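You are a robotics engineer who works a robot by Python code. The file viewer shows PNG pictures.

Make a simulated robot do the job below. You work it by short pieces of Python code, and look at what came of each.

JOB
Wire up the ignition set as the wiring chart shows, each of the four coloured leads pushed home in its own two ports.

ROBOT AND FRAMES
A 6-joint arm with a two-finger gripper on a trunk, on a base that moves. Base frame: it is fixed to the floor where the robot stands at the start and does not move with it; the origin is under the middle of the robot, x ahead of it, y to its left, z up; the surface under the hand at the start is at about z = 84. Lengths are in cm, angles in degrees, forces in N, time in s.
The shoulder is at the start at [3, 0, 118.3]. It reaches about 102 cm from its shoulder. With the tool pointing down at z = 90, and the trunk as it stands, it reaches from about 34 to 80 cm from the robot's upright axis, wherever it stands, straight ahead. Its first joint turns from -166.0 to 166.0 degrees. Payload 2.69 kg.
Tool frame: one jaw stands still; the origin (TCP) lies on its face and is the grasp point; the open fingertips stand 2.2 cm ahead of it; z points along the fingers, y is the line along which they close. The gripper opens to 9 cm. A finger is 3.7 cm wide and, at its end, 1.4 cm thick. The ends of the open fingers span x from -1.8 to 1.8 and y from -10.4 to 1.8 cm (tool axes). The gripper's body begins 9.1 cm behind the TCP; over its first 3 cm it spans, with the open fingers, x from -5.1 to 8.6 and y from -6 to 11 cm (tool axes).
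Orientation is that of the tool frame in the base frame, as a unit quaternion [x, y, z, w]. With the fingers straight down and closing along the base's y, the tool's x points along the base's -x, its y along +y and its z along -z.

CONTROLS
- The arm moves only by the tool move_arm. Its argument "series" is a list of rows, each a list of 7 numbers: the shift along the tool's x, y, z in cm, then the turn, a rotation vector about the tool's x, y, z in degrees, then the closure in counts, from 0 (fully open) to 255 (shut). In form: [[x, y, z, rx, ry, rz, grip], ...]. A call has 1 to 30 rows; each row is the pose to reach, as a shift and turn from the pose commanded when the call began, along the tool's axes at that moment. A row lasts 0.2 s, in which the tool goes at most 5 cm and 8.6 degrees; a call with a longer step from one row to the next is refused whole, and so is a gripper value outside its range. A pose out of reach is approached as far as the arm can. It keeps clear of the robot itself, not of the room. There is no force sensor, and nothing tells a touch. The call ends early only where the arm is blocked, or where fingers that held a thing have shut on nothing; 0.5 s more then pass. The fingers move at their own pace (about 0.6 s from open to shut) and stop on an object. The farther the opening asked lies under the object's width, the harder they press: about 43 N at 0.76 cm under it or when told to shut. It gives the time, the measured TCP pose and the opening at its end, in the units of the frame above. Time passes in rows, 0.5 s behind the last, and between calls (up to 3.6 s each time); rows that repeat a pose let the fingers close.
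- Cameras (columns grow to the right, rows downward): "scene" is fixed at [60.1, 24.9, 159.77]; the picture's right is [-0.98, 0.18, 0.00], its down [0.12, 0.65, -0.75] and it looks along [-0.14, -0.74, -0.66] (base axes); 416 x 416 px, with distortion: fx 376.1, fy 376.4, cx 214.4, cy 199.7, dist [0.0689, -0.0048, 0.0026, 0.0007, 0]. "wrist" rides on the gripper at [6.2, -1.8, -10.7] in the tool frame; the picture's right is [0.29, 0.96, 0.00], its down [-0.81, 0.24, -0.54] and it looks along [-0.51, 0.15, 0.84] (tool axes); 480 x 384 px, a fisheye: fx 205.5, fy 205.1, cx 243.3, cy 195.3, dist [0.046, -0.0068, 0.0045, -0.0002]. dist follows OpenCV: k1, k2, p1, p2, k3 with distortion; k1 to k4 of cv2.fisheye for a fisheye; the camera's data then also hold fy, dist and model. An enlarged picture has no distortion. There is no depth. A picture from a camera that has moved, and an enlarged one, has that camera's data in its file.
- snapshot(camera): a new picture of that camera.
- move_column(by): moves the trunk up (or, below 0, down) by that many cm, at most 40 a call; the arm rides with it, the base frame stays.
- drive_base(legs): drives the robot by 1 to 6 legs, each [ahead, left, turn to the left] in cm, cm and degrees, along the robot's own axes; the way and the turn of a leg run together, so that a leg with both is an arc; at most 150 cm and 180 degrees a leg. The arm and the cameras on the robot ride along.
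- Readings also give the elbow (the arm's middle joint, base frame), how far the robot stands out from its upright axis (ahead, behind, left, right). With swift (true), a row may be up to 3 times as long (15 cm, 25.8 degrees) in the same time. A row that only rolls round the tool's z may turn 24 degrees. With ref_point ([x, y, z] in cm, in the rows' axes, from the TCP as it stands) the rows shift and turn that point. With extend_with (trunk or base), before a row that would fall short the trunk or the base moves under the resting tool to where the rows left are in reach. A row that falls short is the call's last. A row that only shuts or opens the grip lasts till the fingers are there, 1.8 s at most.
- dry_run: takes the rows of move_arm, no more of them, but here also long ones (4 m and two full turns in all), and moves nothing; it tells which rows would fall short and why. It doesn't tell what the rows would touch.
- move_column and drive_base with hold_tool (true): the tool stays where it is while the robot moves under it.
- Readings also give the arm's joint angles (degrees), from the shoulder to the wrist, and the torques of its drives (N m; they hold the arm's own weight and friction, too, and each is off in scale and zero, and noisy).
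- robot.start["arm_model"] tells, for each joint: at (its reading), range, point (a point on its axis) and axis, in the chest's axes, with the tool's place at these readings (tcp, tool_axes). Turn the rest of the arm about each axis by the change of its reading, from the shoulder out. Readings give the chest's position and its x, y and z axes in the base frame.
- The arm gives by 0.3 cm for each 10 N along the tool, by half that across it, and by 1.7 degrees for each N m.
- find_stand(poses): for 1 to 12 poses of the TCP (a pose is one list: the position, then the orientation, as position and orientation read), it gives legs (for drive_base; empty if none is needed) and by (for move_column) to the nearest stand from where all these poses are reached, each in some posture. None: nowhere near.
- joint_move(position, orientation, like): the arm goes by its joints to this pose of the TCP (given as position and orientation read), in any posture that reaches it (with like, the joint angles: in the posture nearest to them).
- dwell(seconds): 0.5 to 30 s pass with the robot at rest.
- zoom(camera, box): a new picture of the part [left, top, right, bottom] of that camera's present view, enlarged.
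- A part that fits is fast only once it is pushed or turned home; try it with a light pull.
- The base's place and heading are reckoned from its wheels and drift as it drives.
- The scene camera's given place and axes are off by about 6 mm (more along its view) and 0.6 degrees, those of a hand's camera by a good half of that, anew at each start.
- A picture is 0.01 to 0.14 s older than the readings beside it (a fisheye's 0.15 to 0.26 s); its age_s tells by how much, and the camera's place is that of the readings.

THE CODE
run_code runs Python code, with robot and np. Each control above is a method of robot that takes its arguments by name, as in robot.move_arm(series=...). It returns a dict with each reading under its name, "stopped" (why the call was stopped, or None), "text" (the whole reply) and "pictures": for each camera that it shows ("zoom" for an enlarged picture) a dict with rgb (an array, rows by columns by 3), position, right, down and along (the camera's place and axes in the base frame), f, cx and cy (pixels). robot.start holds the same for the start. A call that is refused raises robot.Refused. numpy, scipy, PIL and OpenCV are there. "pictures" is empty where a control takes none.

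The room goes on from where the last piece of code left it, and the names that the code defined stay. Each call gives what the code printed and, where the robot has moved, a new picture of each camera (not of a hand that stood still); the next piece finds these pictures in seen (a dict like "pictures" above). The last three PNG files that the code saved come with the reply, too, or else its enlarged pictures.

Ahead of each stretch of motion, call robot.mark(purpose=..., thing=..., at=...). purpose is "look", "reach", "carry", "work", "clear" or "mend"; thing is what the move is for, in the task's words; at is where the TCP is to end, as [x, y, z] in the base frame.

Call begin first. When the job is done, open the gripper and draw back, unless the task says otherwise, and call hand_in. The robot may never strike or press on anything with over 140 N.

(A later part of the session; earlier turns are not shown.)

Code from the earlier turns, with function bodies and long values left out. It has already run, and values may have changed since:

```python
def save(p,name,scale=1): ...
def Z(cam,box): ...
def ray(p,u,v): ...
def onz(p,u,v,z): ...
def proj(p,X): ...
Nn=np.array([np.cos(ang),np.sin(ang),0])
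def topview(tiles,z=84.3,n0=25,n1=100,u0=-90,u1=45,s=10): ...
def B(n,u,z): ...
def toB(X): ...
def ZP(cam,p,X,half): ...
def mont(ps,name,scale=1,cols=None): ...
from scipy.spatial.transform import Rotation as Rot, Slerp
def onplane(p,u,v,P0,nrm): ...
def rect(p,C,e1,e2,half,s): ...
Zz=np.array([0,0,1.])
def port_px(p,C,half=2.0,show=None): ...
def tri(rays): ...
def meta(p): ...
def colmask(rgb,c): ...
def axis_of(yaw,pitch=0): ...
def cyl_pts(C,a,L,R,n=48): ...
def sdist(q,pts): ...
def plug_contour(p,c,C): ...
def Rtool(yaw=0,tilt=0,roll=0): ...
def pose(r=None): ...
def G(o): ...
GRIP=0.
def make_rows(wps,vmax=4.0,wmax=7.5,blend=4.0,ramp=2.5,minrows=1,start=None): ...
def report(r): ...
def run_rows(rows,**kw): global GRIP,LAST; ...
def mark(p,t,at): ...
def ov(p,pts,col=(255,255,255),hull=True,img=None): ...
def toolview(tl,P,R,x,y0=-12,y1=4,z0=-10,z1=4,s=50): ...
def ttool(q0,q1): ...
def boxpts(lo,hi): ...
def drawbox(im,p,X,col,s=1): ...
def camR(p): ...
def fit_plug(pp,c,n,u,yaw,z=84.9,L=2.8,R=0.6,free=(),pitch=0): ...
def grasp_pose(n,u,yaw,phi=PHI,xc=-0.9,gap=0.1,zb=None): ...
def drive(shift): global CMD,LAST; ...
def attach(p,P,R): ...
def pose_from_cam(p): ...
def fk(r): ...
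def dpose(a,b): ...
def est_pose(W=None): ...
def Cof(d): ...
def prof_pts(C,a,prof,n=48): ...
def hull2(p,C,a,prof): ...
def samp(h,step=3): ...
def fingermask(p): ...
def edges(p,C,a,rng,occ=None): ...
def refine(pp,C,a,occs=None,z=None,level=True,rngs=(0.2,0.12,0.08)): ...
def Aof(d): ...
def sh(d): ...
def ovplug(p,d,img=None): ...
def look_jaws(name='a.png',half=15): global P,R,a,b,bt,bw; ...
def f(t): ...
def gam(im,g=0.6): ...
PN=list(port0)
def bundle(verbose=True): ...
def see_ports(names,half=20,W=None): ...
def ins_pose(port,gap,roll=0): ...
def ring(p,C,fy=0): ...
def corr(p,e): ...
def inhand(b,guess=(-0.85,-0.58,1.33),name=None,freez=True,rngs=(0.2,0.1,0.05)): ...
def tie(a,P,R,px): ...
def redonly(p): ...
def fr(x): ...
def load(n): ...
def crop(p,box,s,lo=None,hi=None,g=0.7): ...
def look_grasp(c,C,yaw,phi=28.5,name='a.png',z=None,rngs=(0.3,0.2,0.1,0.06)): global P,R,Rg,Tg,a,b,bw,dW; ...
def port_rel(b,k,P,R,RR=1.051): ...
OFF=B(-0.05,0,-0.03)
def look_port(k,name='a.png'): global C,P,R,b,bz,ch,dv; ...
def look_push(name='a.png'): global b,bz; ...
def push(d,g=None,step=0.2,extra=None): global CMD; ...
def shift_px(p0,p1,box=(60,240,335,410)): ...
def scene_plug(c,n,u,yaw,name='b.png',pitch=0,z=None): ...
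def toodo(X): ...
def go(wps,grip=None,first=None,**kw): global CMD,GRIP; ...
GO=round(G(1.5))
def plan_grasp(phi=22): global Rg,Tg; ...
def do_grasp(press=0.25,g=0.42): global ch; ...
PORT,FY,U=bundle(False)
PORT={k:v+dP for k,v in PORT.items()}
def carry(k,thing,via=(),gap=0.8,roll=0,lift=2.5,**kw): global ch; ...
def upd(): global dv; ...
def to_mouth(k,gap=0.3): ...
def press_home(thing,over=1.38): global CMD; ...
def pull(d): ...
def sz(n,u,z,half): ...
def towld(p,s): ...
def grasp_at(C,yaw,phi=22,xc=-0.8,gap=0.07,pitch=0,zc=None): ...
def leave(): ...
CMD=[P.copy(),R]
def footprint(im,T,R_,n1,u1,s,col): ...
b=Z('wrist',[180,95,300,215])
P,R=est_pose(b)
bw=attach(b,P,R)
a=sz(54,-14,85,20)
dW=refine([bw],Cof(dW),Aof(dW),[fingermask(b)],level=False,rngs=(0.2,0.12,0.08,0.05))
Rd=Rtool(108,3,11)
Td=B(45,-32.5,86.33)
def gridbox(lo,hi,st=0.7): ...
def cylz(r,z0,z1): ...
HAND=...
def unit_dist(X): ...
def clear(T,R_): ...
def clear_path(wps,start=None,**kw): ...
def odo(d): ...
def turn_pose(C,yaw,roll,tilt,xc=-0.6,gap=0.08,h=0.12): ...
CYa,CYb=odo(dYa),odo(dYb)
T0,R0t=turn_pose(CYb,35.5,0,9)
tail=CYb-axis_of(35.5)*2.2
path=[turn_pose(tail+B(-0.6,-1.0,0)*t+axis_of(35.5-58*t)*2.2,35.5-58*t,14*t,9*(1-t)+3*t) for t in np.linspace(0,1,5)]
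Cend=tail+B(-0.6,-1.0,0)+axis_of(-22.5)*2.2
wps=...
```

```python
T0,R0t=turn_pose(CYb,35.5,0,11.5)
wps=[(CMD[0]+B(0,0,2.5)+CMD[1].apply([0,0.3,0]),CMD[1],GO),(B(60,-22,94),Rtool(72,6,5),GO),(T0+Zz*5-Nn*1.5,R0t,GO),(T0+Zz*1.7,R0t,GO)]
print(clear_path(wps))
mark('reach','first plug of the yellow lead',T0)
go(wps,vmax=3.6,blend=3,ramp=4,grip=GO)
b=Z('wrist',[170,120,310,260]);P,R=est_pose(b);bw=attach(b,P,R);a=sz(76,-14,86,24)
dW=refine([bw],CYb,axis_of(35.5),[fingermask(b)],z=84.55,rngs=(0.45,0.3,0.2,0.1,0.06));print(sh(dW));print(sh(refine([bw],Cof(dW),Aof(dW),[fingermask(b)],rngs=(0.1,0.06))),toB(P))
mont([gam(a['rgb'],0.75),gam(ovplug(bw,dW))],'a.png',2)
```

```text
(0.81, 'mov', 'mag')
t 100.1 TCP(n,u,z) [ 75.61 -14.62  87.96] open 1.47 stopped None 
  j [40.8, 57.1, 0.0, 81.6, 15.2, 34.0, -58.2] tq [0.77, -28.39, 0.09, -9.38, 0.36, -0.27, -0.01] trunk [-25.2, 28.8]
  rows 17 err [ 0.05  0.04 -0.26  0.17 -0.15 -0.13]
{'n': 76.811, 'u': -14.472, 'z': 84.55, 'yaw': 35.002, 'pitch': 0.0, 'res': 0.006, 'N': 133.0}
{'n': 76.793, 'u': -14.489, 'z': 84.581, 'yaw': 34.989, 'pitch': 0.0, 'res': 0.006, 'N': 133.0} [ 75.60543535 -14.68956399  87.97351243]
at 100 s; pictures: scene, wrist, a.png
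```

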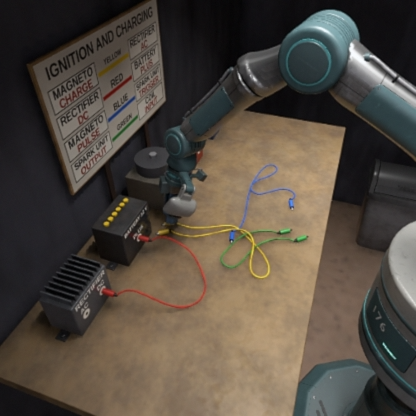

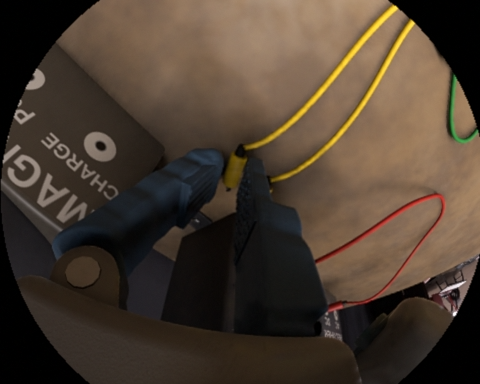

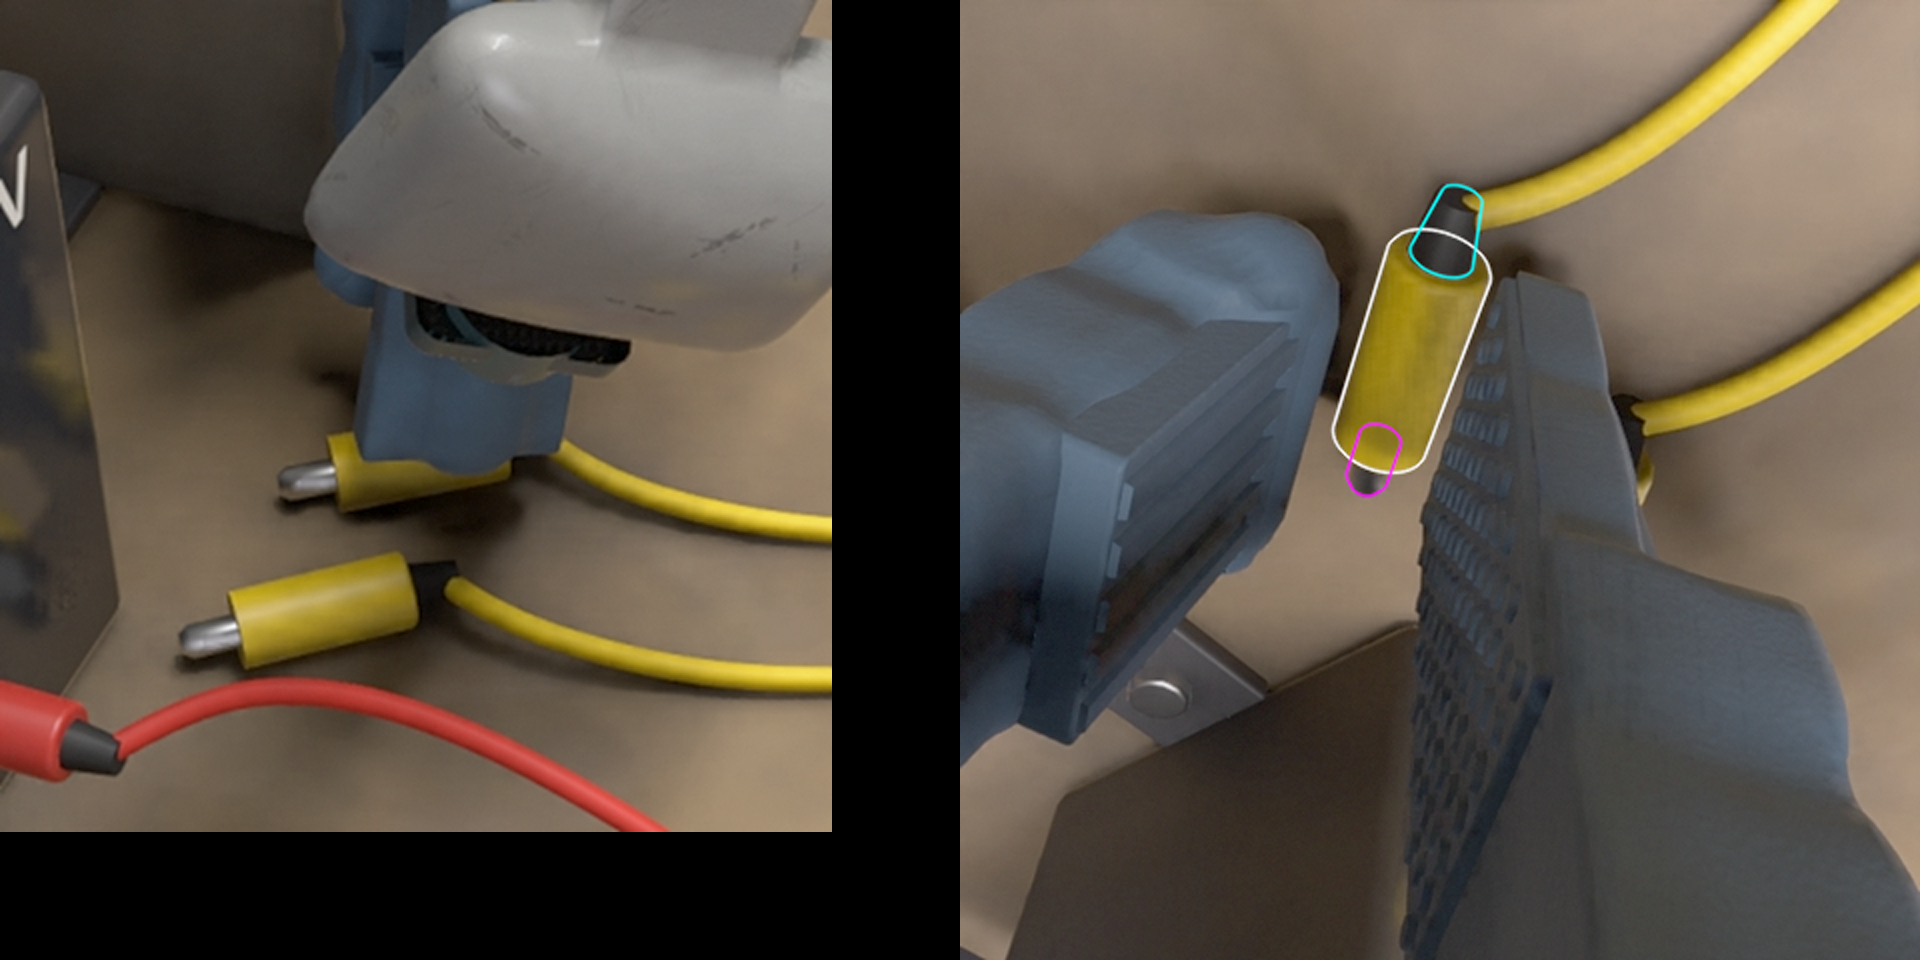

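```python
import inspect,time
w=robot.snapshot(camera='wrist')['pictures']['wrist'];s=robot.snapshot(camera='scene')['pictures']['scene']
b=Z('wrist',[150,100,320,270])
mont([gam(w['rgb']),gam(s['rgb'])],'a.png',2);mont([gam(b['rgb']),gam(sz(70,-12,84.5,20)['rgb'])],'b.png',2)
print({k:v.shape for k,v in HAND.items()},OFF)
```

```text
{'fix': (566, 3), 'mov': (84, 3), 'cheek': (128, 3), 'body': (1134, 3), 'box': (180, 3), 'cam': (567, 3), 'hous': (882, 3), 'wrist': (660, 3)} [-0.04316978  0.02522638 -0.03      ]
at 100 s; pictures: a.png, b.png
```

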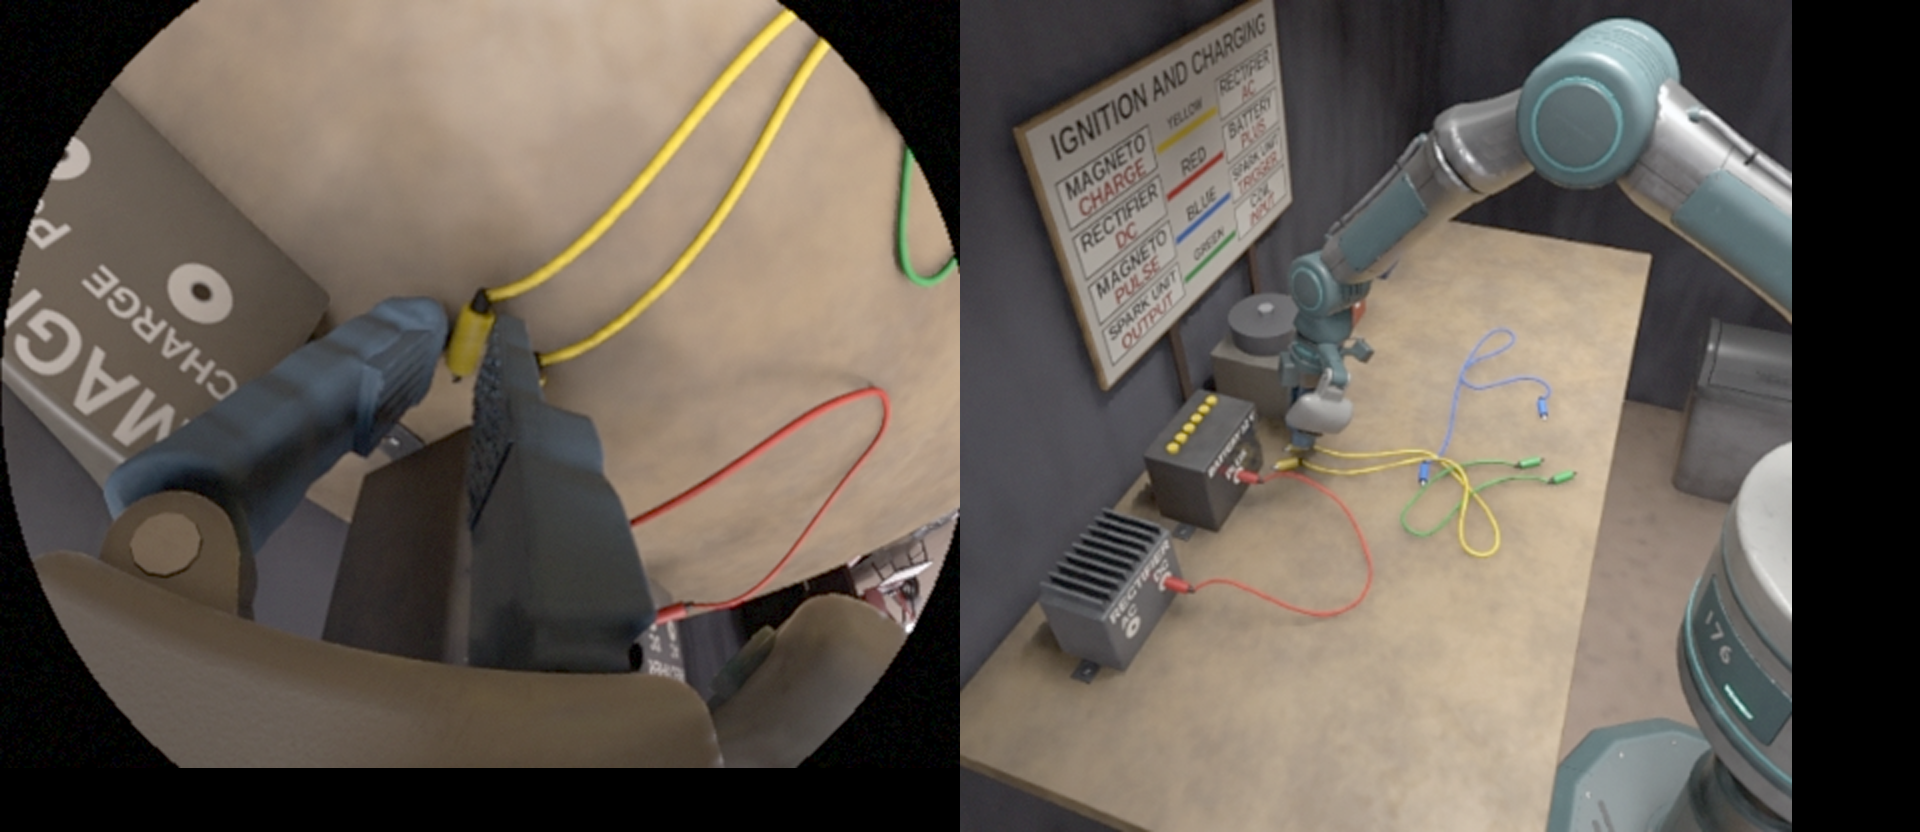

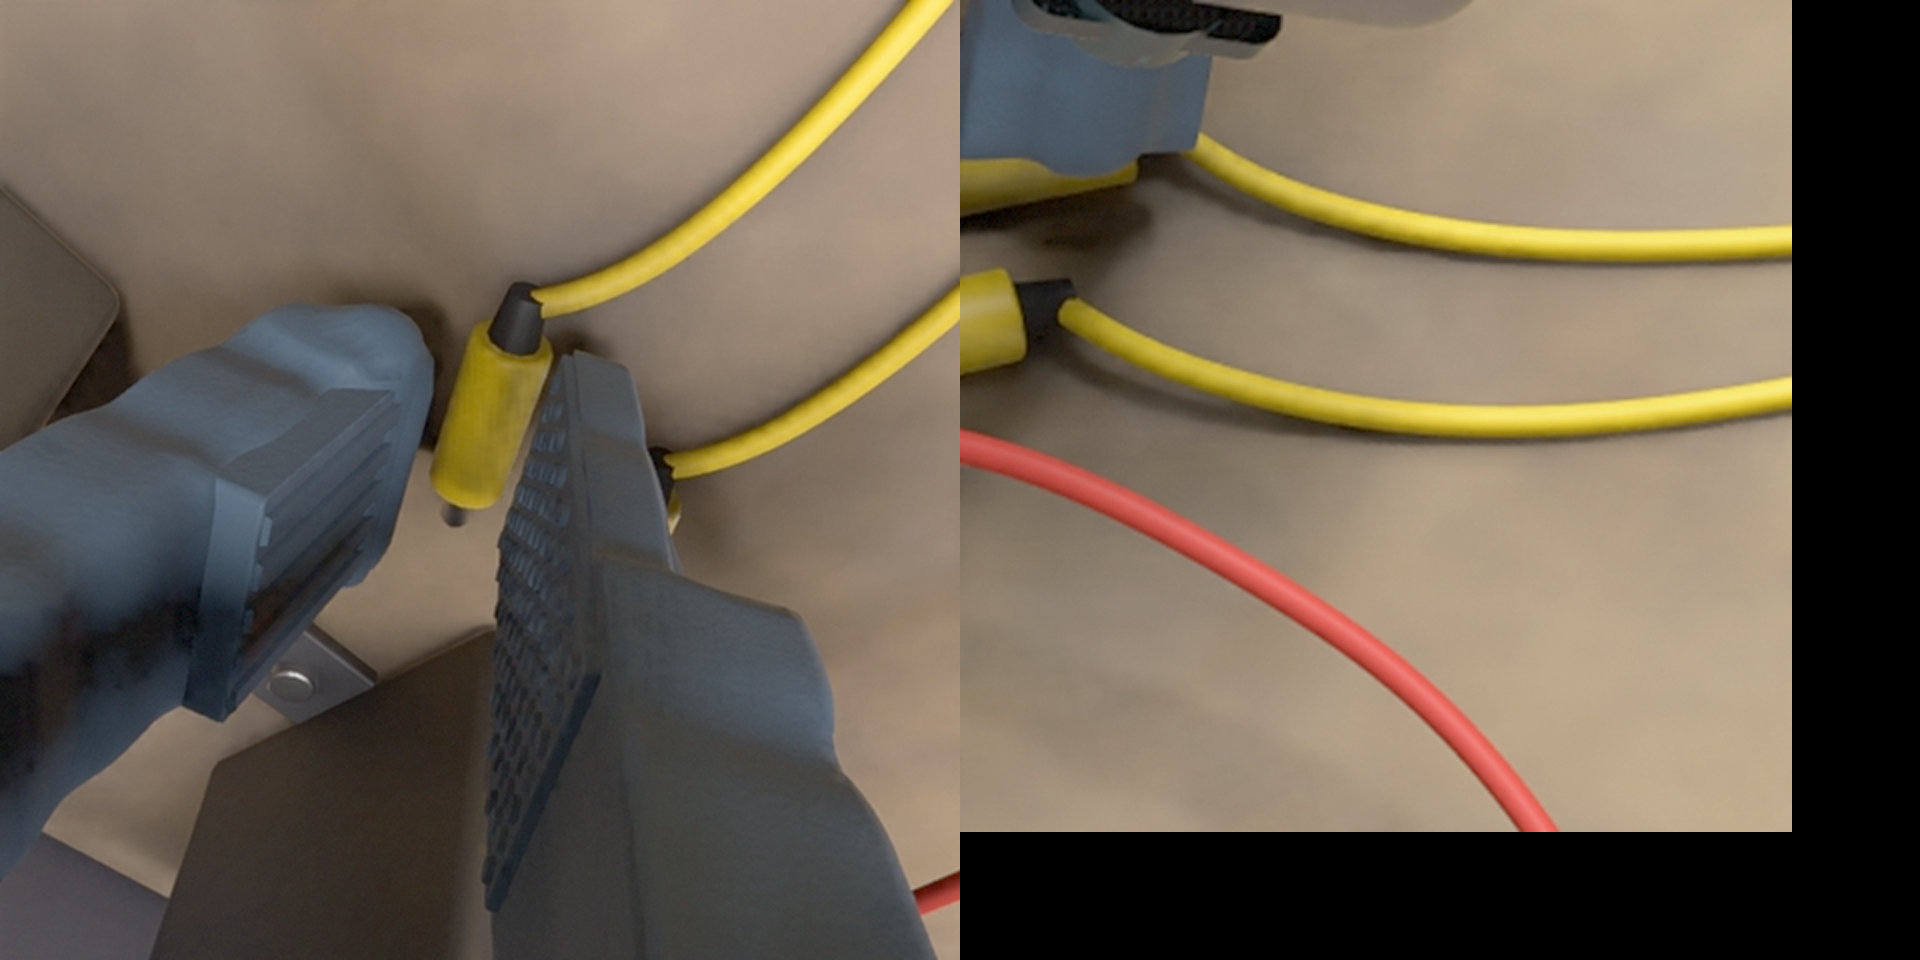

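```python
b=Z('wrist',[185,135,285,235]);P,R=est_pose(b);bw=attach(b,P,R)
dW=refine([bw],Cof(dW),Aof(dW),[fingermask(b)],z=84.55,rngs=(0.2,0.1,0.06));print(sh(dW),toB(P),toB(P-CMD[0]),toB(np.degrees((R*CMD[1].inv()).as_rotvec())))
C0=Cof(dW);y0=dW['yaw'];tail=C0-axis_of(y0)*2.2
for rollend,back in ((14,-0.6),(22,-0.6),(22,-1.0)):
  print(rollend,back)
  for t in np.linspace(0,1,6):
    yw=y0-58*t;Ct=tail+B(back,-1,0)*t+axis_of(yw)*2.2
    T,R_=turn_pose(Ct,yw,rollend*t**1.3,11*(1-t),xc=-0.5-0.3*t)
    print(round(t,1),toB(T).round(2),clear(T,R_))
for yw in (-15,-23,-30,-35):
    Ct=tail+B(-0.6,-1,0)+axis_of(yw)*2.2;print(yw,toB(Ct).round(2),clear(*grasp_at(Ct,yw)))
print({k:(v.min(0).round(1),v.max(0).round(1)) for k,v in HAND.items()})
```

```text
{'n': 76.814, 'u': -14.475, 'z': 84.55, 'yaw': 35.067, 'pitch': 0.0, 'res': 0.006, 'N': 133.0} [ 75.60543535 -14.68956399  87.97351243] [ 0.04590245 -0.02822538 -0.25137382] [ 0.12976704 -0.13894139 -0.0465134 ]
14 -0.6
0.0 [ 75.77 -14.4   86.52] (0.55, 'cheek', 'mag')
0.2 [ 75.92 -14.83  86.47] (0.68, 'cheek', 'mag')
0.4 [ 76.02 -15.33  86.42] (1.09, 'body', 'mag')
0.6 [ 76.04 -15.89  86.36] (0.64, 'hous', 'bat')
0.8 [ 75.97 -16.47  86.29] (0.46, 'box', 'mag')
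1.0 [ 75.79 -17.07  86.2 ] (0.47, 'box', 'mag')
22 -0.6
0.0 [ 75.77 -14.4   86.52] (0.55, 'cheek', 'mag')
0.2 [ 75.93 -14.85  86.47] (0.61, 'cheek', 'mag')
0.4 [ 76.03 -15.4   86.41] (0.83, 'body', 'mag')
0.6 [ 76.04 -16.01  86.34] (0.59, 'box', 'mag')
0.8 [ 75.93 -16.66  86.24] (0.12, 'box', 'mag')
1.0 [ 75.7  -17.3   86.11] (0.55, 'box', 'mag')
22 -1.0
0.0 [ 75.77 -14.4   86.52] (0.55, 'cheek', 'mag')
0.2 [ 75.85 -14.85  86.47] (0.69, 'cheek', 'mag')
0.4 [ 75.87 -15.4   86.41] (0.98, 'body', 'mag')
0.6 [ 75.8  -16.01  86.34] (0.63, 'box', 'mag')
0.8 [ 75.61 -16.66  86.24] (0.39, 'box', 'mag')
1.0 [ 75.3  -17.3   86.11] (0.83, 'box', 'mag')
-15 [ 76.54 -17.31  84.55] (0.0, 'box', 'mag')
-23 [ 76.44 -17.6   84.55] (0.37, 'box', 'mag')
-30 [ 76.32 -17.84  84.55] (0.83, 'box', 'mag')
-35 [ 76.22 -18.    84.55] (1.24, 'box', 'mag')
{'fix': (array([-1.8,  0. , -9. ]), array([1.8, 2.2, 2.2])), 'mov': (array([-1.8, -5.9, -8.4]), array([ 1.8, -1.5,  0.9])), 'cheek': (array([-2.4, -5.3, -9.1]), array([ 2.4, -3.4, -7.6])), 'body': (array([ -2.7,  -6. , -14.5]), array([ 2.7,  2.4, -9.1])), 'box': (array([ -5.1,  -1.6, -12.3]), array([-2.7,  1.6, -9.1])), 'cam': (array([  3. ,  -3.5, -14. ]), array([ 8.6,  0.5, -9.1])), 'hous': (array([ -4.5,   7. , -14. ]), array([ 4.5, 11. , -9.1])), 'wrist': (array([ -5.5,  -5.5, -29. ]), array([  5.5,   5.5, -12.2]))}
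at 100 s; pictures: 309_zoom.png
```

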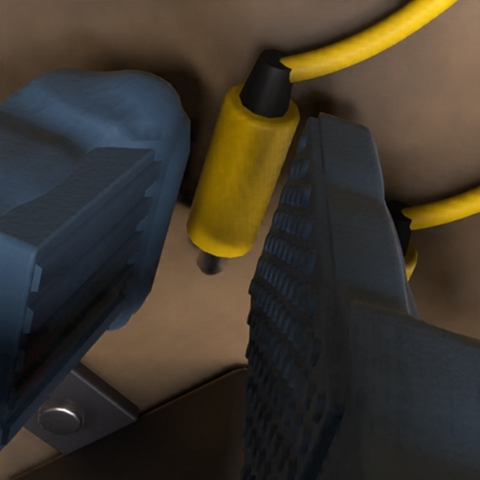

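```python
for t in np.linspace(0,1,6):
    yw=y0-65*t;Ct=tail+B(-0.8,-1,0)*t+axis_of(yw)*2.2
    print(round(t,1),round(yw))
    for roll in (0,5,10,14,22):
        print('   ',roll,[(tl,)+clear(*turn_pose(Ct,yw,roll,tl,xc=-0.5-0.3*t)) for tl in (0,6,11)])
```

```text
0.0 35
    0 [(0, 0.37, 'box', 'bat'), (6, 0.21, 'mov', 'mag'), (11, 0.55, 'cheek', 'mag')]
    5 [(0, -0.07, 'cheek', 'mag'), (6, -0.41, 'mov', 'mag'), (11, -0.14, 'cheek', 'mag')]
    10 [(0, -0.75, 'cheek', 'mag'), (6, -0.99, 'mov', 'mag'), (11, -0.65, 'cheek', 'mag')]
    14 [(0, -1.27, 'cheek', 'mag'), (6, -1.45, 'mov', 'mag'), (11, -1.05, 'cheek', 'mag')]
    22 [(0, -2.38, 'body', 'mag'), (6, -2.31, 'mov', 'mag'), (11, -1.88, 'cheek', 'mag')]
0.2 22
    0 [(0, -0.1, 'cheek', 'mag'), (6, 0.51, 'cheek', 'mag'), (11, 1.24, 'mov', 'mag')]
    5 [(0, -0.72, 'cheek', 'mag'), (6, 0.16, 'cheek', 'mag'), (11, 0.89, 'cheek', 'mag')]
    10 [(0, -1.02, 'cheek', 'mag'), (6, -0.17, 'cheek', 'mag'), (11, 0.16, 'body', 'mag')]
    14 [(0, -1.29, 'cheek', 'mag'), (6, -0.71, 'body', 'mag'), (11, -0.21, 'body', 'mag')]
    22 [(0, -2.33, 'body', 'mag'), (6, -1.54, 'body', 'mag'), (11, -0.88, 'body', 'mag')]
0.4 9
    0 [(0, 0.48, 'hous', 'bat'), (6, 1.51, 'mov', 'mag'), (11, 1.59, 'mov', 'mag')]
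    5 [(0, 0.13, 'body', 'mag'), (6, 1.21, 'body', 'mag'), (11, 1.53, 'mov', 'mag')]
    10 [(0, -0.12, 'body', 'mag'), (6, 0.89, 'body', 'mag'), (11, 1.4, 'box', 'mag')]
    14 [(0, -0.25, 'body', 'mag'), (6, 0.54, 'box', 'mag'), (11, 1.04, 'box', 'mag')]
    22 [(0, -0.73, 'box', 'mag'), (6, -0.16, 'box', 'mag'), (11, 0.35, 'box', 'mag')]
0.6 -4
    0 [(0, -0.61, 'hous', 'bat'), (6, -0.04, 'hous', 'bat'), (11, 0.83, 'hous', 'bat')]
    5 [(0, -0.04, 'hous', 'bat'), (6, 0.55, 'hous', 'bat'), (11, 1.5, 'hous', 'bat')]
    10 [(0, 0.24, 'box', 'mag'), (6, 0.88, 'box', 'mag'), (11, 1.68, 'box', 'mag')]
    14 [(0, -0.03, 'box', 'mag'), (6, 0.61, 'box', 'mag'), (11, 1.49, 'box', 'mag')]
    22 [(0, -0.73, 'box', 'mag'), (6, 0.16, 'box', 'mag'), (11, 1.1, 'box', 'mag')]
0.8 -17
    0 [(0, -0.61, 'hous', 'bat'), (6, -0.26, 'hous', 'bat'), (11, 0.06, 'hous', 'bat')]
    5 [(0, 0.07, 'hous', 'bat'), (6, 0.49, 'hous', 'bat'), (11, 0.94, 'hous', 'bat')]
    10 [(0, 0.26, 'box', 'mag'), (6, 1.22, 'hous', 'bat'), (11, 1.68, 'hous', 'bat')]
    14 [(0, 0.17, 'box', 'mag'), (6, 1.37, 'box', 'mag'), (11, 2.29, 'hous', 'bat')]
    22 [(0, 0.19, 'box', 'mag'), (6, 1.4, 'box', 'mag'), (11, 2.41, 'box', 'mag')]
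1.0 -30
    0 [(0, -0.61, 'hous', 'bat'), (6, -0.48, 'hous', 'bat'), (11, -0.33, 'hous', 'bat')]
    5 [(0, 0.13, 'hous', 'bat'), (6, 0.39, 'hous', 'bat'), (11, 0.62, 'hous', 'bat')]
    10 [(0, 0.72, 'box', 'mag'), (6, 1.17, 'hous', 'bat'), (11, 1.46, 'hous', 'bat')]
    14 [(0, 0.8, 'box', 'mag'), (6, 1.86, 'hous', 'bat'), (11, 2.15, 'hous', 'bat')]
    22 [(0, 1.15, 'box', 'mag'), (6, 2.33, 'box', 'mag'), (11, 3.0, 'fix', 'mag')]
at 100 s; pictures: none, as the robot has not moved
```

```python
D=CMD[0]-P;dR=CMD[1]*R.inv()
path=[]
for t,roll,tl in zip(np.linspace(0,1,6),(0,1,4,8,10,11),(11.5,10.5,8,7.5,6,4)):
    yw=y0-65*t;Ct=tail+B(-0.8,-1,0)*t+axis_of(yw)*2.2
    T,R_=turn_pose(Ct,yw,roll,tl,xc=-0.5,gap=0.1*(t==0),h=0.08);path.append((T+D,R_,GRIP));print(toB(T+D).round(2),clear(T,R_))
print(clear_path(path,blend=0.3))
mark('reach','first plug of the yellow lead',path[0][0])
go(path[:1],vmax=1.0,ramp=1.5,grip=GRIP)
look_grasp('Y',C0,y0,22,z=1)
```

```text
[ 75.7  -14.36  86.74] (0.59, 'cheek', 'mag')
[ 75.89 -14.87  86.72] (1.03, 'cheek', 'mag')
[ 76.02 -15.42  86.66] (1.37, 'mov', 'mag')
[ 75.98 -16.07  86.64] (1.04, 'hous', 'bat')
[ 75.86 -16.68  86.59] (1.15, 'hous', 'bat')
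[ 75.66 -17.28  86.54] (1.22, 'hous', 'bat')
(0.63, 'cheek', 'mag')
t 101.1 TCP(n,u,z) [ 75.61 -14.65  86.44] open 1.47 stopped None 
  j [40.5, 58.6, 0.0, 81.1, 15.5, 33.0, -57.8] tq [0.64, -27.71, 0.23, -9.28, 0.25, -0.36, -0.04] trunk [-25.2, 28.8]
  rows 4 err [-0.08 -0.29 -0.3   0.34  0.1  -0.12]
{'n': 76.632, 'u': -14.707, 'z': 84.55, 'yaw': 35.24, 'pitch': 0.0, 'res': 0.004, 'N': 131.0} TCP [ 75.62 -14.57  86.45] to go [ 0.28 -0.48 -0.52 11.18 21.85  2.53]
at 101 s; pictures: scene, wrist, a.png
```

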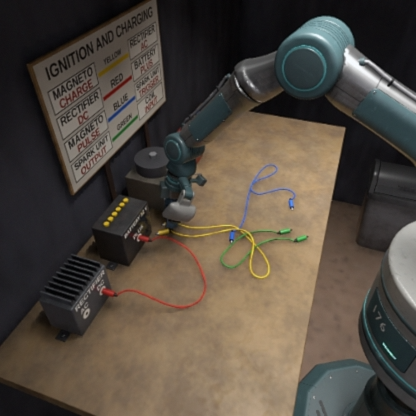

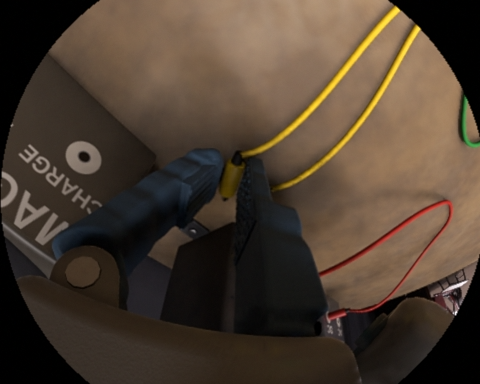

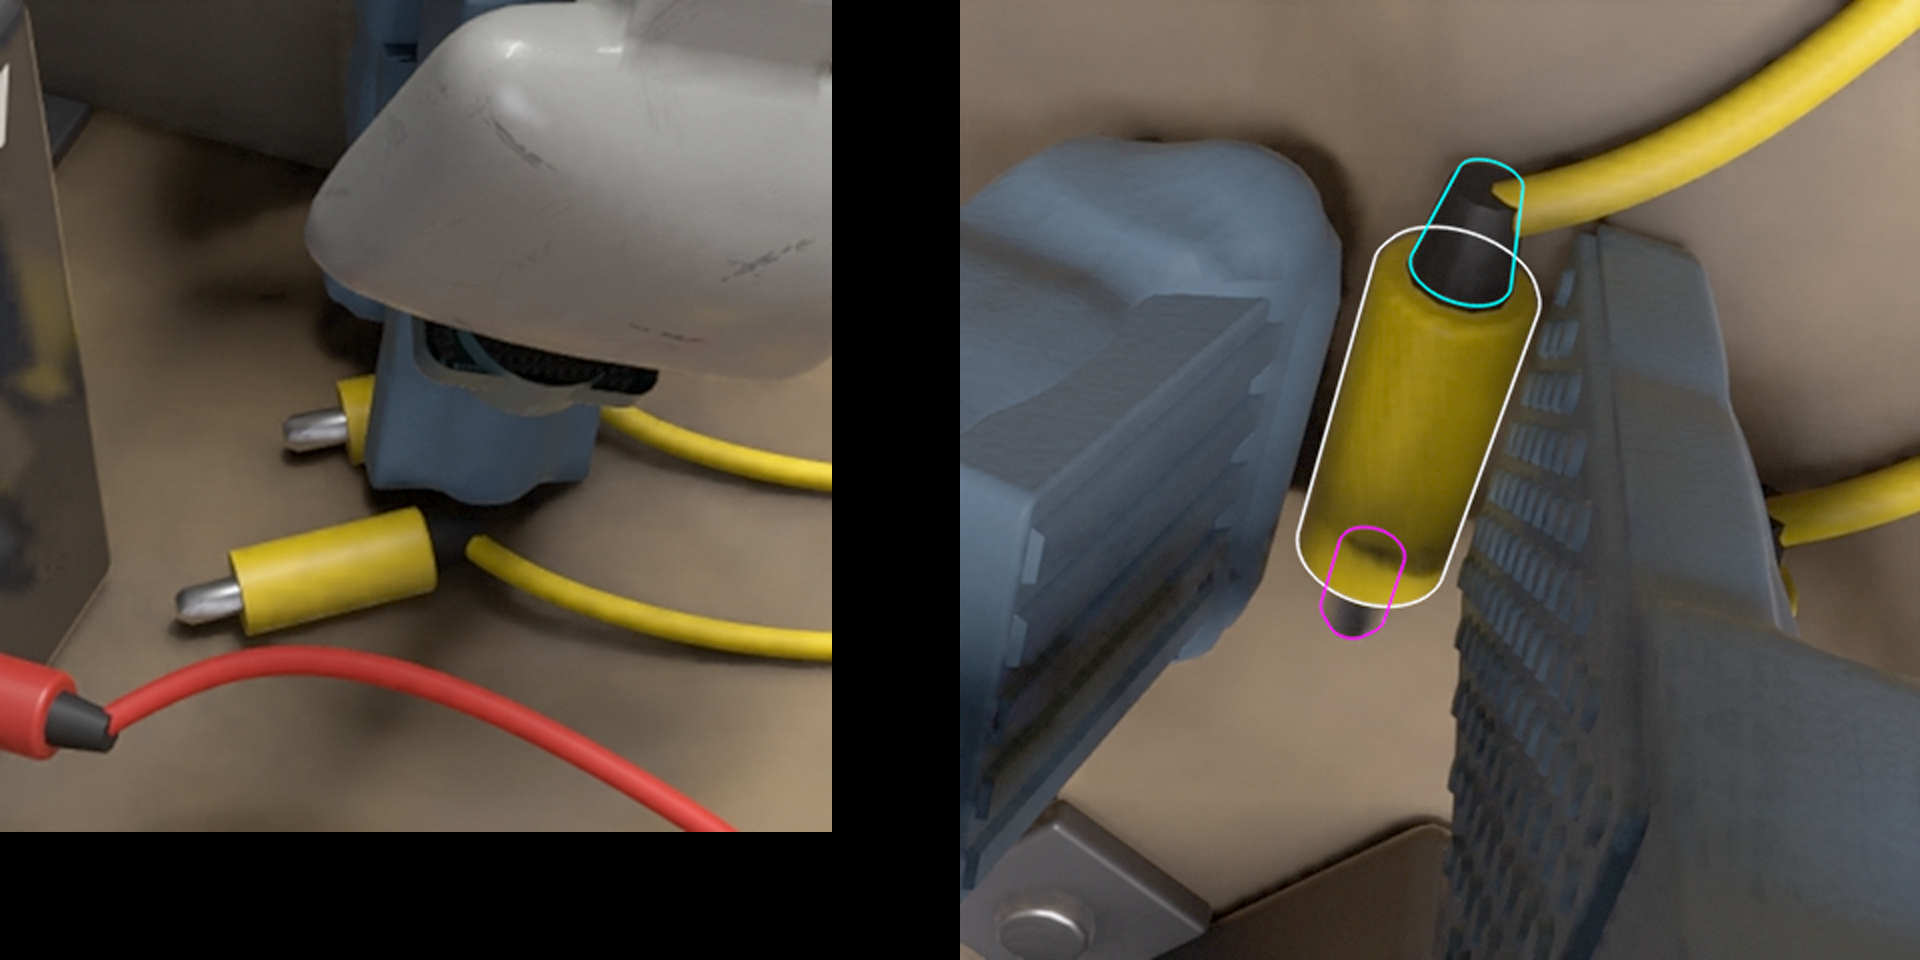

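```python
mark('work','turn the first plug of the yellow lead away from the battery',path[-1][0])
go(path[1:],vmax=1.0,wmax=7.5,blend=0.3,ramp=2,grip=GRIP)
P,R=pose();Cg=P+R.apply([-0.55,-0.6,1.5]);Cg[2]=84.55
look_grasp('Y',Cg,-30,22,rngs=(0.45,0.3,0.2,0.1,0.06))
```

```text
t 103.6 TCP(n,u,z) [ 75.64 -17.54  86.38] open 1.47 stopped None 
  j [43.4, 60.0, 0.0, 78.3, 16.2, 35.8, 3.8] tq [0.02, -27.58, 0.48, -9.42, 0.27, -0.16, -0.03] trunk [-25.2, 28.8]
  rows 12 err [-0.02 -0.26 -0.16  0.07  0.37 -0.15]
{'n': 76.083, 'u': -18.18, 'z': 84.598, 'yaw': -28.089, 'pitch': 0.0, 'res': 0.023, 'N': 111.0} TCP [ 75.6  -17.54  86.33] to go [-0.15 -0.14 -0.35 11.49 -2.2   2.38]
at 104 s; pictures: scene, wrist, a.png
```

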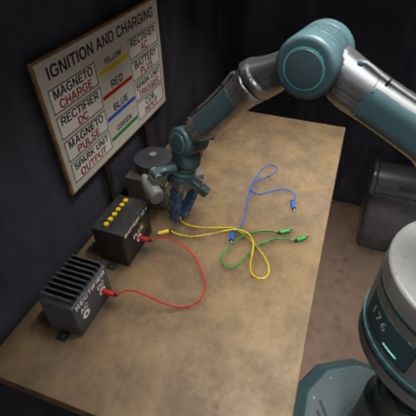

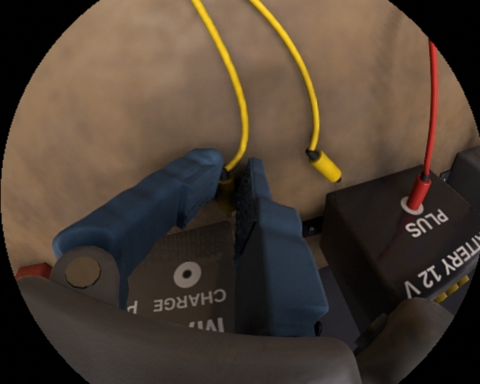

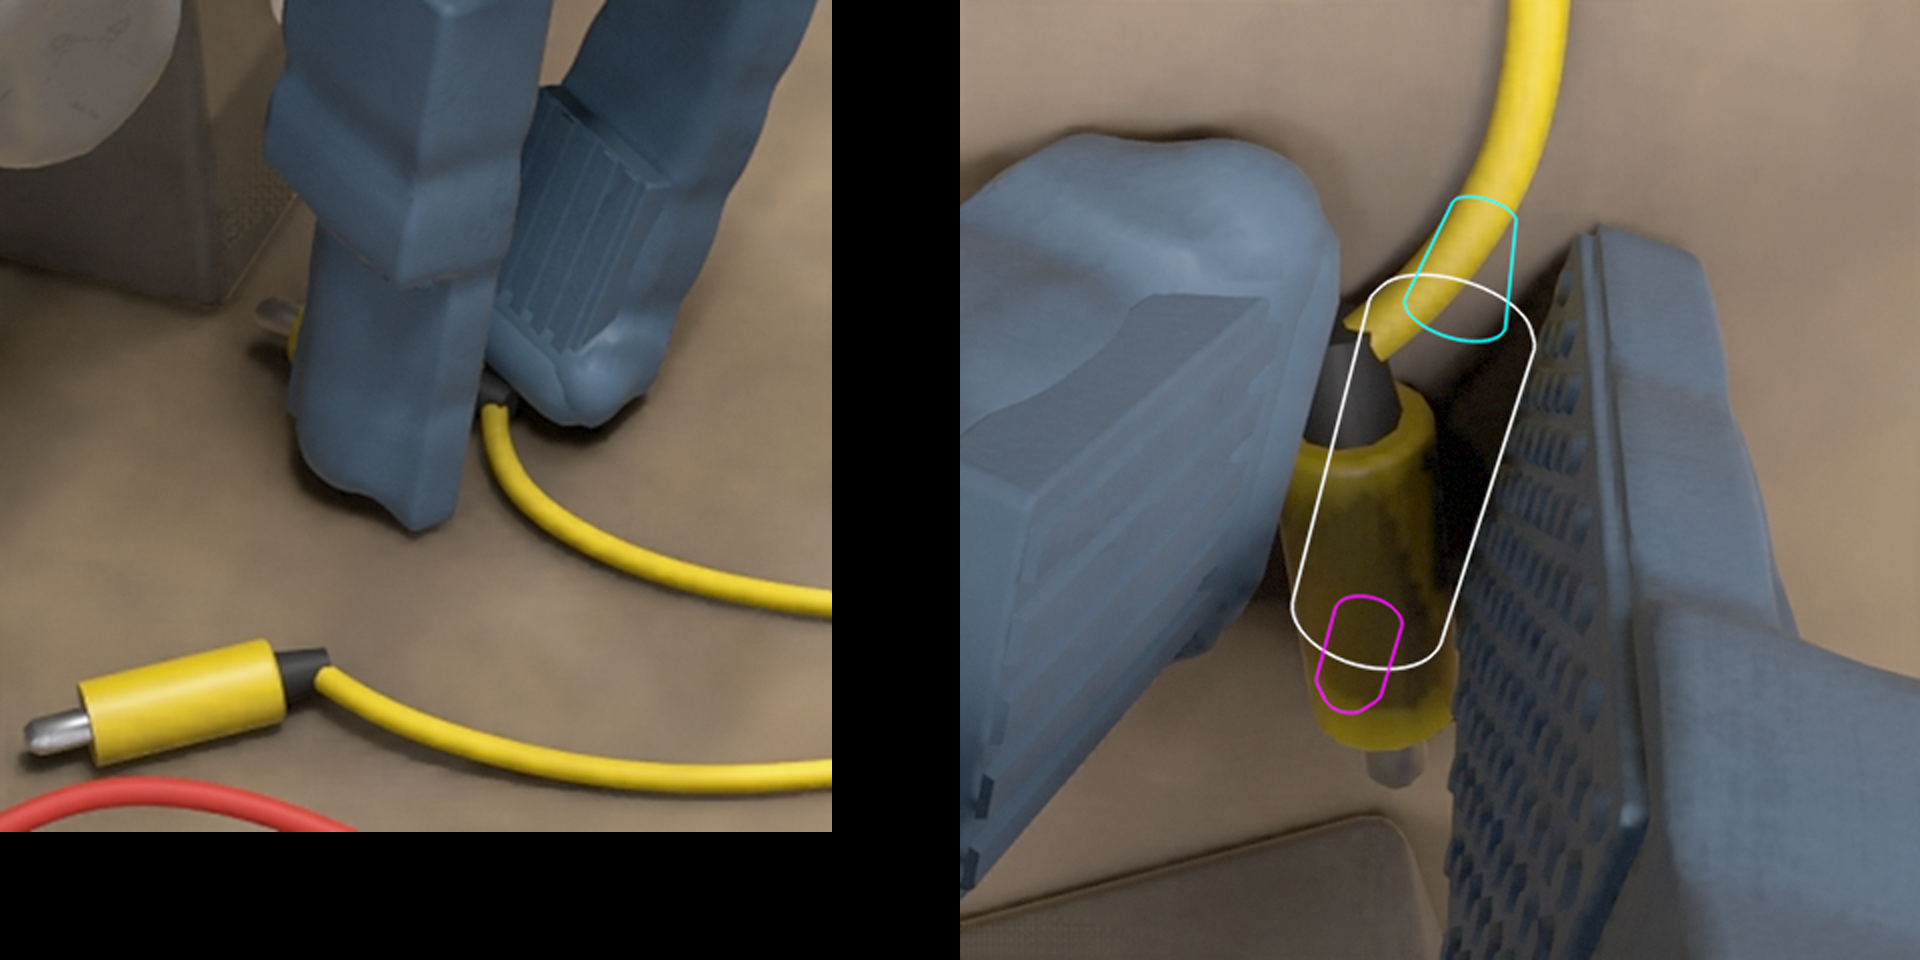

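```python
def px2(p,x,y,z=84.55,x0=960,s=2): return onz(p,(x-x0)/s,y/s,z)
t_=px2(bw,1345,330);n_=px2(bw,1397,775);print(toB(t_),toB(n_),np.linalg.norm(n_-t_))
ax=(n_-t_)/np.linalg.norm(n_-t_)
dW=refine([bw],t_+ax*2.2,ax,[fingermask(b)],z=84.55,rngs=(0.2,0.1,0.06));print(sh(dW),R.inv().apply(Cof(dW)-P))
mont([gam(ovplug(bw,dW))],'a.png',2)
for yw in (-10,-20,-30,-40,-50):
    print(yw,[(pt,xc)+clear(*grasp_at(Cof(dW),yw,pitch=pt,xc=xc)) for pt,xc in ((0,-0.8),(0,-1.0),(4,-0.8))])
```

```text
[ 74.76636753 -18.29527538  84.55      ] [ 79.16138127 -19.08270902  84.55      ] 4.4649969238982745
{'n': 76.872, 'u': -18.7, 'z': 84.55, 'yaw': -9.608, 'pitch': 0.0, 'res': 0.01, 'N': 104.0} [-1.56650541 -0.71757461  1.78491139]
-10 [(0, -0.8, -0.46, 'box', 'mag'), (0, -1.0, -0.37, 'box', 'mag'), (4, -0.8, 0.09, 'box', 'mag')]
-20 [(0, -0.8, 0.02, 'box', 'mag'), (0, -1.0, 0.05, 'box', 'mag'), (4, -0.8, 0.6, 'box', 'mag')]
-30 [(0, -0.8, 0.36, 'box', 'mag'), (0, -1.0, 0.49, 'box', 'mag'), (4, -0.8, 1.03, 'box', 'mag')]
-40 [(0, -0.8, 0.95, 'box', 'mag'), (0, -1.0, 1.09, 'box', 'mag'), (4, -0.8, 1.57, 'box', 'mag')]
-50 [(0, -0.8, 1.2, 'fix', 'mag'), (0, -1.0, 1.4, 'fix', 'mag'), (4, -0.8, 1.2, 'fix', 'mag')]
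at 104 s; pictures: a.png
```

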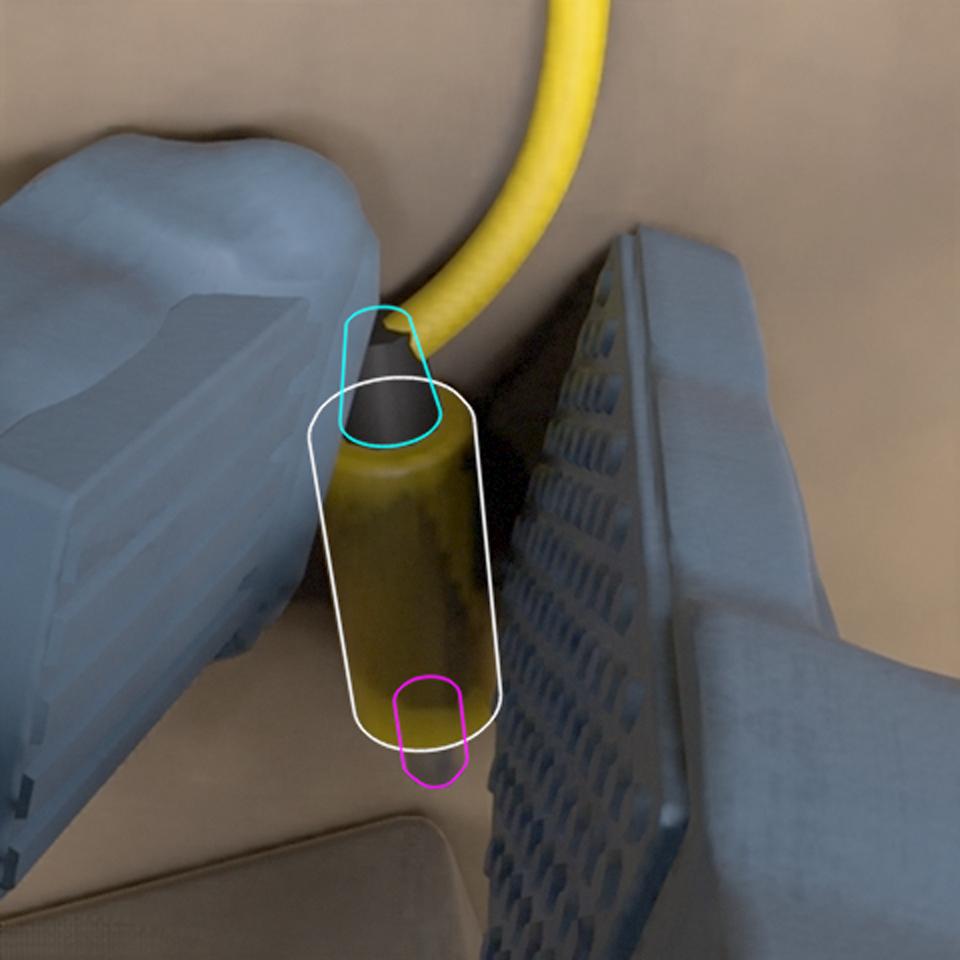

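```python
C=Cof(dW);a0=Aof(dW);a1=axis_of(-34);Pc=C+0.8*a0+0.6*np.cross(Zz,a0);C1=Pc-0.8*a1-0.6*np.cross(Zz,a1)
D=CMD[0]-P;print(toB(D))
T2,R2=grasp_at(C1,-34,gap=0.03);T1,R1=grasp_at(C1+np.cross(Zz,a0)*0.12-a0*0.4,-32,phi=15,pitch=3,gap=0.03)
print(toB(C1),toB(T2),clear(T2,R2),toB(T1),clear(T1,R1),toB(P))
T1[2]=(P[2]+T2[2])/2+0.1
tip=lambda T,R_:[toB(T+R_.apply([x,0,2.2])).round(2) for x in (-1.5,1.5)]
print(tip(P,R),tip(T1,R1),tip(T2+Zz*0.12,R2),sep='\n')
```

```text
[0.05936191 0.25642596 0.20625704]
[ 76.76241444 -18.29243411  84.55      ] [ 76.15718529 -17.7590899   85.935     ] (0.68, 'box', 'mag') [ 75.78981342 -17.42035939  85.89123314] (0.94, 'box', 'mag') [ 75.59976054 -17.53738577  86.33407067]
[array([ 77.22, -18.  ,  84.27]), array([ 74.63, -16.5 ,  84.08])]
[array([ 77.46, -17.79,  84.19]), array([ 74.92, -16.2 ,  84.03])]
[array([ 77.86, -17.91,  84.02]), array([ 75.37, -16.24,  84.02])]
at 104 s; pictures: none, as the robot has not moved
```

```python
mark('reach','first plug of the yellow lead',T2)
go([(T1+D,R1,G(2.2)),(T2+D+Zz*0.12,R2,G(2.2))],first=G(2.2),vmax=0.6,wmax=5,blend=0.3,ramp=1.5,grip=[G(1.8),G(1.35),G(1.35)])
look_grasp('Y',C1,-30,22,rngs=(0.45,0.3,0.2,0.1,0.06))
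```

```text
t 105.8 TCP(n,u,z) [ 76.25 -17.69  86.2 ] open 1.25 stopped None 
  j [47.3, 61.8, 0.0, 76.8, 34.0, 39.7, -9.6] tq [0.28, -25.74, -0.04, -9.2, 0.42, -0.33, 0.0] trunk [-25.2, 28.8]
  rows 8 err [ 0.03 -0.18 -0.06 -0.22 -0.1   0.31]
{'n': 77.139, 'u': -18.596, 'z': 85.018, 'yaw': -25.905, 'pitch': 0.0, 'res': 0.015, 'N': 102.0} TCP [ 76.18 -17.72  86.14] to go [ 0.31 -0.39  0.26  0.1   0.09  7.79]
at 106 s; pictures: scene, wrist, a.png
```

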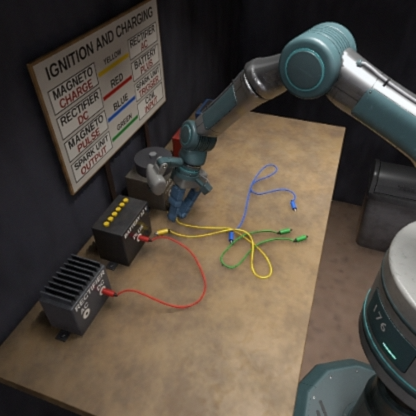

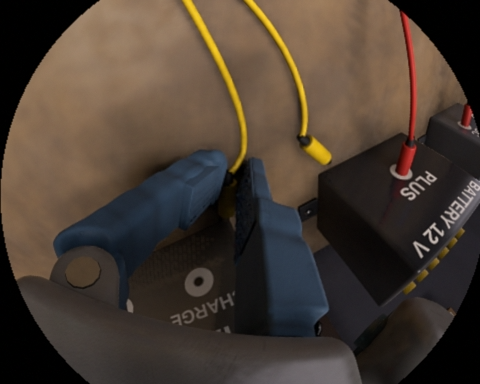

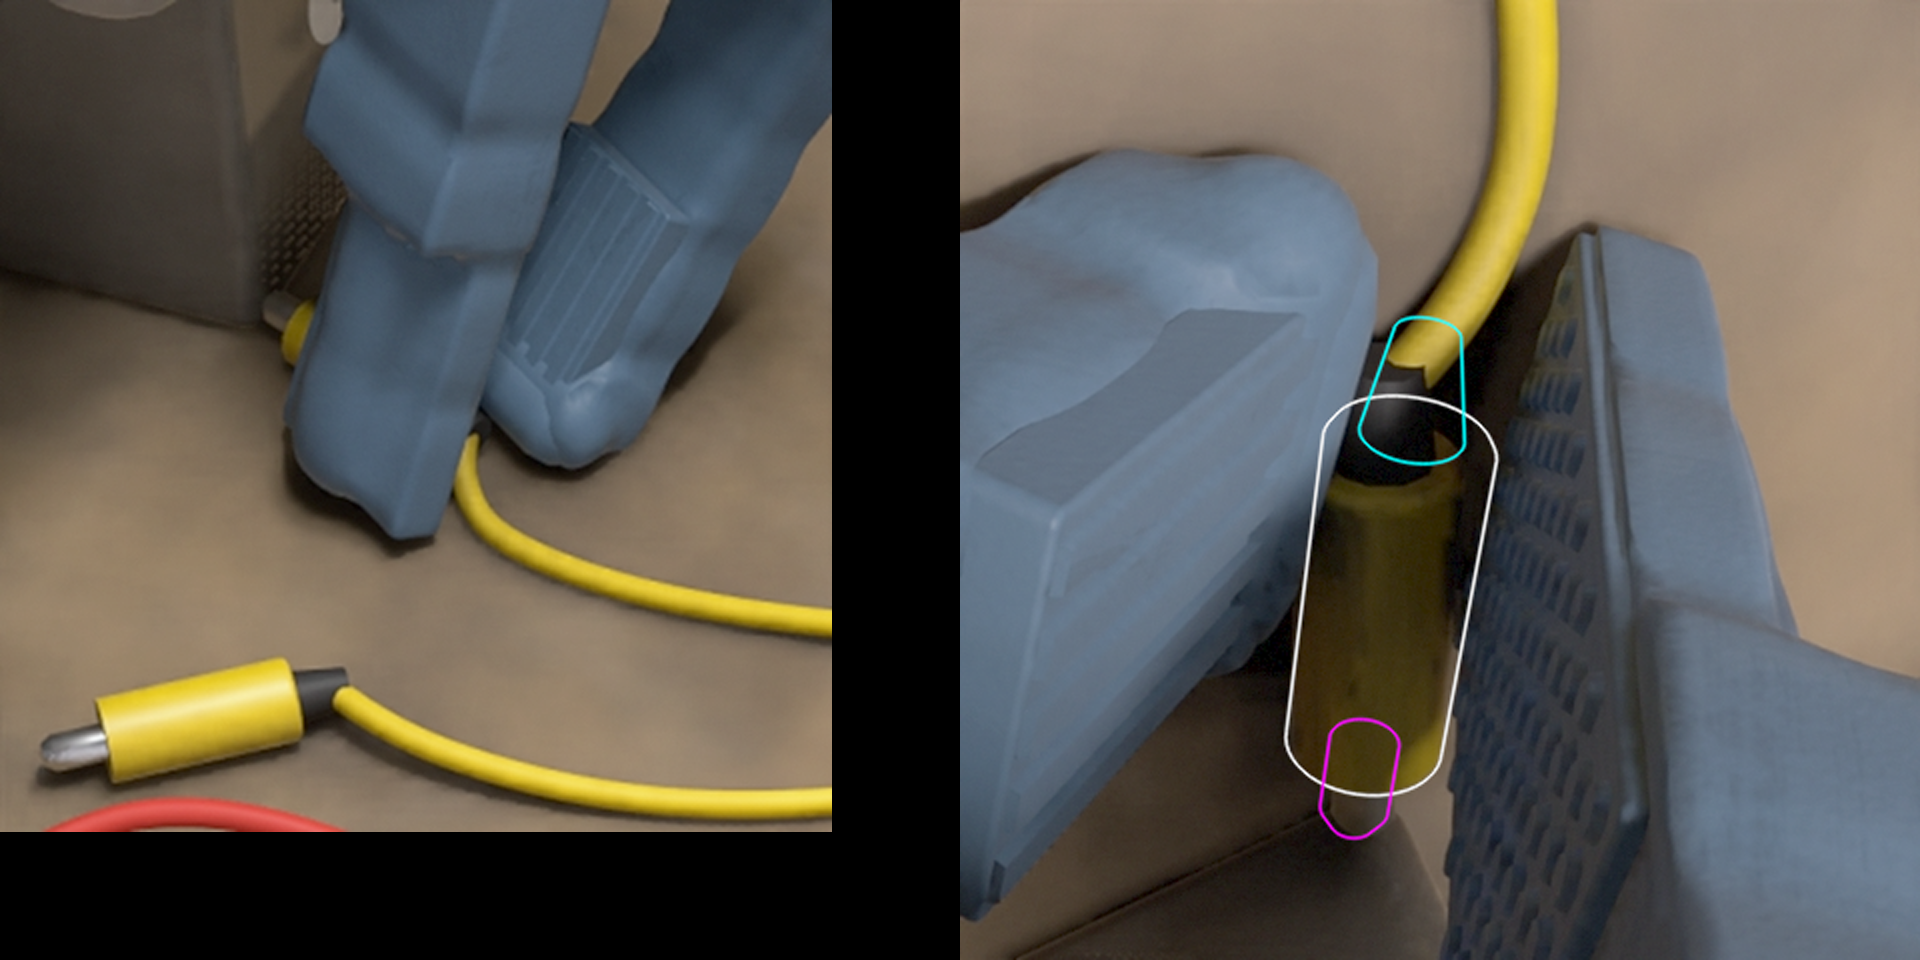

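```python
b=Z('wrist',[185,135,285,235]);P,R=est_pose(b);bw=attach(b,P,R)
t_=px2(bw,1392,365);n_=px2(bw,1358,825);print(toB(t_),toB(n_),np.linalg.norm(n_-t_))
ax=(n_-t_)/np.linalg.norm(n_-t_)
b2=Z('wrist',[198,160,262,224]);bw2=attach(b2,P,R)
dW=refine([bw2],t_+ax*2.2,ax,[fingermask(b2)],z=84.55,rngs=(0.12,0.08,0.06));print(sh(dW),R.inv().apply(Cof(dW)-P))
d2=refine([bw2],Cof(dW),Aof(dW),[fingermask(b2)],rngs=(0.1,0.06));print(sh(d2),R.inv().apply(Cof(d2)-P))
mont([gam(ovplug(bw2,dW),0.5),gam(b2['rgb'],0.45)],'a.png',2)
```

```text
[ 75.60585016 -17.88003534  84.55      ] [ 79.77232191 -19.57706488  84.55      ] 4.498821643236481
{'n': 77.608, 'u': -18.717, 'z': 84.55, 'yaw': -20.336, 'pitch': 0.0, 'res': 0.007, 'N': 104.0} [-1.74032844 -0.6307136   1.46728628]
{'n': 77.479, 'u': -18.713, 'z': 84.671, 'yaw': -20.156, 'pitch': 0.0, 'res': 0.007, 'N': 103.0} [-1.63025681 -0.64824992  1.3290241 ]
at 106 s; pictures: a.png
```

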